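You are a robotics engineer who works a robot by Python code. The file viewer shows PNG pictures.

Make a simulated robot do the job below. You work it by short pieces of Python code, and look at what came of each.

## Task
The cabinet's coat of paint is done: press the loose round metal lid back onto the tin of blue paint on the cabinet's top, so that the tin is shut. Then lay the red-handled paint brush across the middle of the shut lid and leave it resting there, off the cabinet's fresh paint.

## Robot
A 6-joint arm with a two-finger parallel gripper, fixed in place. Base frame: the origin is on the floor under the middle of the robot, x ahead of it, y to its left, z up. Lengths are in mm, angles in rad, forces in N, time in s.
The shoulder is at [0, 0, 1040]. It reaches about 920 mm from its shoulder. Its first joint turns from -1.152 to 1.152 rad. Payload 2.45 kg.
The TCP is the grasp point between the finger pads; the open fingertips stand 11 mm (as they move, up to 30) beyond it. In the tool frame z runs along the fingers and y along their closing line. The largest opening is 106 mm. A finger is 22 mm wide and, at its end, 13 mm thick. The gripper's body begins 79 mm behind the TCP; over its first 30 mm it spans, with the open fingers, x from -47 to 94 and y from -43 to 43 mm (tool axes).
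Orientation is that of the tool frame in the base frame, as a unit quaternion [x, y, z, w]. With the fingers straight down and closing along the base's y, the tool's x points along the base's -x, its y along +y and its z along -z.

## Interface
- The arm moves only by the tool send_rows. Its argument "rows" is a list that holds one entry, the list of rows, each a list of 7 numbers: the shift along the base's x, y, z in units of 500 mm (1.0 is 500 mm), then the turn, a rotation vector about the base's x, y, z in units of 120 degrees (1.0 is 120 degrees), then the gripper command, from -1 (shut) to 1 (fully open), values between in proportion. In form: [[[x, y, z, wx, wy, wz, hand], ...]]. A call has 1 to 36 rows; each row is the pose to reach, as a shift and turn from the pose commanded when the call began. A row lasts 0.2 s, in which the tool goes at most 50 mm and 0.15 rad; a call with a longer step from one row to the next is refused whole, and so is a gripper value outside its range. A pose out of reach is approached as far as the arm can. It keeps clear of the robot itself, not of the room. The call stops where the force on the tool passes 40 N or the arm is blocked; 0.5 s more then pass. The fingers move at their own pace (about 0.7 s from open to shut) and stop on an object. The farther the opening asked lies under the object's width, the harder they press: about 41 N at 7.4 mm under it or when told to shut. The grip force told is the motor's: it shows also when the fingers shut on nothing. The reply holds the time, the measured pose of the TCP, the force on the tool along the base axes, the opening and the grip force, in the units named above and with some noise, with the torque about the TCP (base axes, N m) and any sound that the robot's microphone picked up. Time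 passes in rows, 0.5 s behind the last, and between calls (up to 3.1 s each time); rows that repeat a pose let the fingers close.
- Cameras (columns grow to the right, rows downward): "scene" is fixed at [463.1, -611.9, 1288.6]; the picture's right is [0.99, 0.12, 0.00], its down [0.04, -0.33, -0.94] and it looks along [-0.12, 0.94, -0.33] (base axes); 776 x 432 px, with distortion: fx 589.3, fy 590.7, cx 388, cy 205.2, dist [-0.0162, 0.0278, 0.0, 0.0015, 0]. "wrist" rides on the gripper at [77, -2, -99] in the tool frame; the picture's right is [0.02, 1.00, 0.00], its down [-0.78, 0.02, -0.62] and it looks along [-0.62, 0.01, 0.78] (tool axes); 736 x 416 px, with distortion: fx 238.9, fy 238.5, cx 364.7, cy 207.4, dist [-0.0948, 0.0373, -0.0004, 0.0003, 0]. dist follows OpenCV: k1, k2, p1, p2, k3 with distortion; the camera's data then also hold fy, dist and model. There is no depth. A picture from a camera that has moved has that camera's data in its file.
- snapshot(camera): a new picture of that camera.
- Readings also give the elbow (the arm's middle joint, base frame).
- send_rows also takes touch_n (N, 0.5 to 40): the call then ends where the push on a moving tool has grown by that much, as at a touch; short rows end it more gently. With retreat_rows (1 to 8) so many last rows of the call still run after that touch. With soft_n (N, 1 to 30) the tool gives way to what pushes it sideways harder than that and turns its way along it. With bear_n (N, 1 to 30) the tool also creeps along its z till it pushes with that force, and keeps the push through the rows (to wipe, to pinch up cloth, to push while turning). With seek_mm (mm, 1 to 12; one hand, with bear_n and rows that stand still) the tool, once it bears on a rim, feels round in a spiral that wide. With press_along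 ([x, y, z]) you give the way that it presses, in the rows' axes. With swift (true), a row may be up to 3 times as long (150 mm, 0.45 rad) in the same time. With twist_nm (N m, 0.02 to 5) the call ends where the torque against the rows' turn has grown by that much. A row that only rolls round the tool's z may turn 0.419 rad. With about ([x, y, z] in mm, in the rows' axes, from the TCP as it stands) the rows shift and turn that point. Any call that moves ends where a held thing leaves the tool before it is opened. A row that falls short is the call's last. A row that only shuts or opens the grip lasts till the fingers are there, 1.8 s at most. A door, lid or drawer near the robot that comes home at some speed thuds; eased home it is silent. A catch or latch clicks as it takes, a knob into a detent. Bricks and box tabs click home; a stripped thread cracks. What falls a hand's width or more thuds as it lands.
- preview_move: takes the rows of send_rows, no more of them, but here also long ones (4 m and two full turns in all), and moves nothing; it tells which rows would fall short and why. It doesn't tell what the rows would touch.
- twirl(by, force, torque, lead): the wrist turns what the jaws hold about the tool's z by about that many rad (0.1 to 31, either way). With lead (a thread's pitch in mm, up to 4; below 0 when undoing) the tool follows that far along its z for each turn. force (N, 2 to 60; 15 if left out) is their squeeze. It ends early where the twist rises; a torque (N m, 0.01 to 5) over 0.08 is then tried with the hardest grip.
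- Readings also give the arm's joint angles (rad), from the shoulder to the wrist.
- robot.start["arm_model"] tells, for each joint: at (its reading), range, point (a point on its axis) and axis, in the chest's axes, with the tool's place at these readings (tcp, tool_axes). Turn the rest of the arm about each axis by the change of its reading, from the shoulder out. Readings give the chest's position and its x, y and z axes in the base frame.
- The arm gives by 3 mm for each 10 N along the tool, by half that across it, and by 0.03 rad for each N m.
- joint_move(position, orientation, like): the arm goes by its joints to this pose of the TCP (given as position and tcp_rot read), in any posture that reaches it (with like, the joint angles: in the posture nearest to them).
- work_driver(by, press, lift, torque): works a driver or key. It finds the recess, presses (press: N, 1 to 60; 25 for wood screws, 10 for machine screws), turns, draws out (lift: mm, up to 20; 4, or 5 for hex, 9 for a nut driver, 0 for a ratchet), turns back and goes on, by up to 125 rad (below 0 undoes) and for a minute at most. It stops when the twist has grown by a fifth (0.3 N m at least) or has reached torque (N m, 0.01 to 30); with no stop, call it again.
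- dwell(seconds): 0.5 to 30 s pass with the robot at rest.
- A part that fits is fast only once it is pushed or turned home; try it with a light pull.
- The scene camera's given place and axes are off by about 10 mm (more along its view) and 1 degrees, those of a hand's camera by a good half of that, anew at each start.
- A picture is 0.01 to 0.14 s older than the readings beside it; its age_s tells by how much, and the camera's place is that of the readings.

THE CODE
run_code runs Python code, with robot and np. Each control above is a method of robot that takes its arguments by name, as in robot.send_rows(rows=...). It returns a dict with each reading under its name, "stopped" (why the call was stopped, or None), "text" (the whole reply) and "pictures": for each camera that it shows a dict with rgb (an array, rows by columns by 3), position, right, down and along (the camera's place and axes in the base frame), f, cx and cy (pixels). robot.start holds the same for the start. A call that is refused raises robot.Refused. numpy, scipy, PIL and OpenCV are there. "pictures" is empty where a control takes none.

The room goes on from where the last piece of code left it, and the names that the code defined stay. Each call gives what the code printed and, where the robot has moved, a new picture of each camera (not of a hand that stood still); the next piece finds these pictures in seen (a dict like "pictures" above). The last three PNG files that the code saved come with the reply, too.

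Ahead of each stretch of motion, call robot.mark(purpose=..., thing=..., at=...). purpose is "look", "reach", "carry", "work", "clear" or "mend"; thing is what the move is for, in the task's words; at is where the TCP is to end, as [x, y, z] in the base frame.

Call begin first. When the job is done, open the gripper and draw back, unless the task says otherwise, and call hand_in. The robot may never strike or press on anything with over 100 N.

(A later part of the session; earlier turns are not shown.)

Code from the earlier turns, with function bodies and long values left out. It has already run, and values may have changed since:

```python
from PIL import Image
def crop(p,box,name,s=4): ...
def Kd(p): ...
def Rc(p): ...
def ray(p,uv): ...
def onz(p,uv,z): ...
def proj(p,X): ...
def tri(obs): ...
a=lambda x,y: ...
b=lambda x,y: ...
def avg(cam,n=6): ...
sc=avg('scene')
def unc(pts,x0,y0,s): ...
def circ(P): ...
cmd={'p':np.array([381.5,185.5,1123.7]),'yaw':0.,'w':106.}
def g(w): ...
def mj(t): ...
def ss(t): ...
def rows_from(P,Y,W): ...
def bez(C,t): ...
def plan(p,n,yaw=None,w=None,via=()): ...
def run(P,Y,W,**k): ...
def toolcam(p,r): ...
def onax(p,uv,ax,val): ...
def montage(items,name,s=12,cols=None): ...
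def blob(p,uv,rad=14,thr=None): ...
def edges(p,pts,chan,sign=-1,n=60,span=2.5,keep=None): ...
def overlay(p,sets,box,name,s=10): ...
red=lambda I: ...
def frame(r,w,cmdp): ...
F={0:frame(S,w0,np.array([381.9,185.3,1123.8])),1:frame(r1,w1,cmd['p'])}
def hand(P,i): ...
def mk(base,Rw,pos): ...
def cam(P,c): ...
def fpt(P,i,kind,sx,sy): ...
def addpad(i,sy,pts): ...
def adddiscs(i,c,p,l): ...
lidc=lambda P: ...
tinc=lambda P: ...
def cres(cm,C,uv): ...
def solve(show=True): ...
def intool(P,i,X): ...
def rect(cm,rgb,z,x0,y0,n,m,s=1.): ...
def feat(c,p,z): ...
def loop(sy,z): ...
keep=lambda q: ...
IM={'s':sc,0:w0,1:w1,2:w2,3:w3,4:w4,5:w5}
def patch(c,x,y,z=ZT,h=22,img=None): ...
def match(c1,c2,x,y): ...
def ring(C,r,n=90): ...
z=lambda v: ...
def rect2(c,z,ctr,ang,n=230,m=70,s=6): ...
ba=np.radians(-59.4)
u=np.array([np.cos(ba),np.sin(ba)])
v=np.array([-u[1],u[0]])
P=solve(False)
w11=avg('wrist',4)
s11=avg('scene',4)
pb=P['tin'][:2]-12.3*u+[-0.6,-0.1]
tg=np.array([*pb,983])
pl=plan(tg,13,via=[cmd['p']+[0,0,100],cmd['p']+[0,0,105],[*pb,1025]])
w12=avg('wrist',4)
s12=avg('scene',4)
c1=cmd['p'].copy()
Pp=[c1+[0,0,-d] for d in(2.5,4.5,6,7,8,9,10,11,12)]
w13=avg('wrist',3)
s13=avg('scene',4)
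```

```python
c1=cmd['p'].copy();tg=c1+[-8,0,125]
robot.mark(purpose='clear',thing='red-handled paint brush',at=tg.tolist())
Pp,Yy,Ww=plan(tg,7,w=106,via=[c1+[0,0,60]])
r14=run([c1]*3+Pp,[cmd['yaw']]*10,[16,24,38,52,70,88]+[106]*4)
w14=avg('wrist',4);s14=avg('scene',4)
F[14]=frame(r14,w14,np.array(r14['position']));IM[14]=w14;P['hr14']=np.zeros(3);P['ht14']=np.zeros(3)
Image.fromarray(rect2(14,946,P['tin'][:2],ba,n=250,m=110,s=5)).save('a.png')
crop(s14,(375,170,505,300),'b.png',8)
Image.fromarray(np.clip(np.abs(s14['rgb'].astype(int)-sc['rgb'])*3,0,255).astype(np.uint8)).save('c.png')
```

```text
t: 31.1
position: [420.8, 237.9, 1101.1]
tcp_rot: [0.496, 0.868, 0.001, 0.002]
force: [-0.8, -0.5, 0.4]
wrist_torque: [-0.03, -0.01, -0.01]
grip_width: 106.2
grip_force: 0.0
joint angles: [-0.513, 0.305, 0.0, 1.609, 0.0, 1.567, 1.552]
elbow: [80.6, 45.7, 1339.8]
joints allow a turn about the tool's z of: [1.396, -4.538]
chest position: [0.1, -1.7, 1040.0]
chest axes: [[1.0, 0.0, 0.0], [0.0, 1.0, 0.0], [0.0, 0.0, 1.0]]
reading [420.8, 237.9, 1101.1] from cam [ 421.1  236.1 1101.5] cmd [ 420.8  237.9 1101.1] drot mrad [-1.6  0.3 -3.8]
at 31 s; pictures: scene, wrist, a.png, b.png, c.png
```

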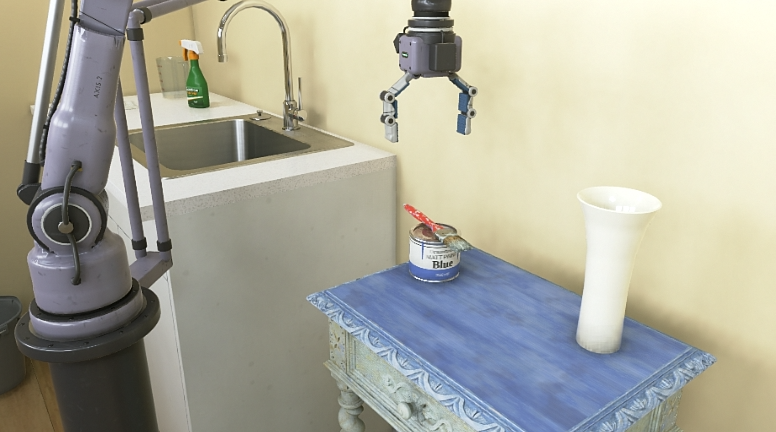

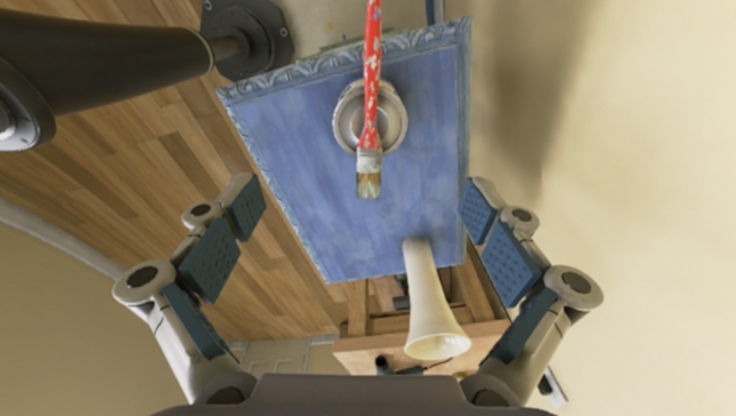

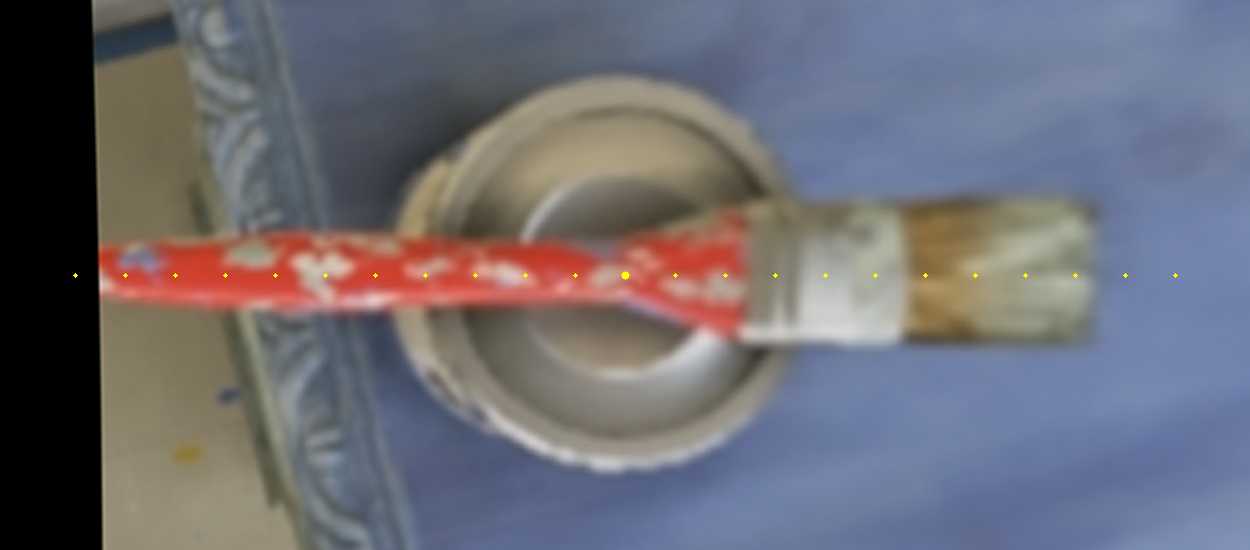

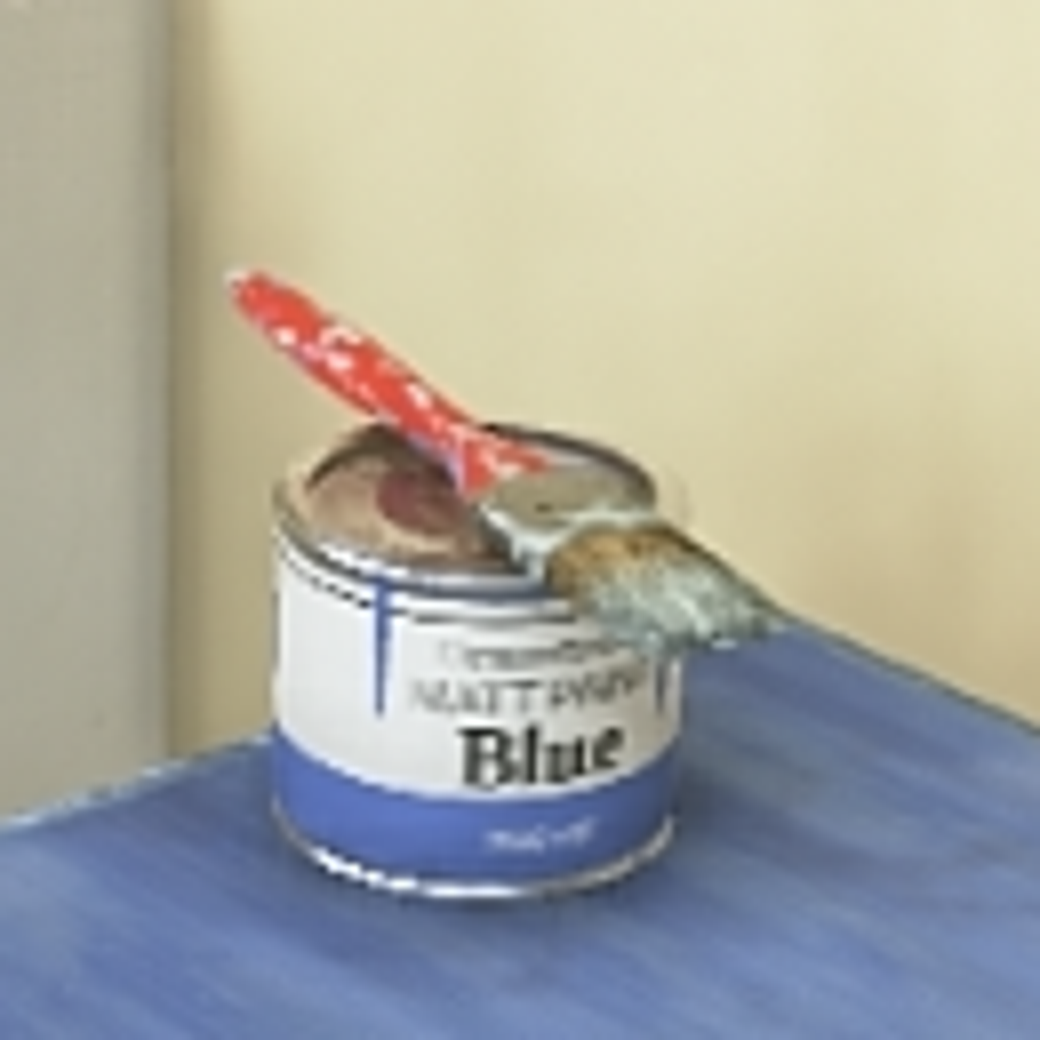

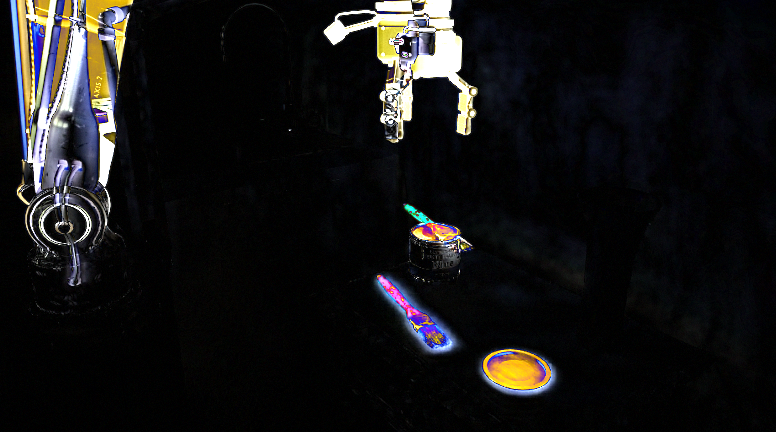

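Request:
hand_in()

```text
Handed in.
```

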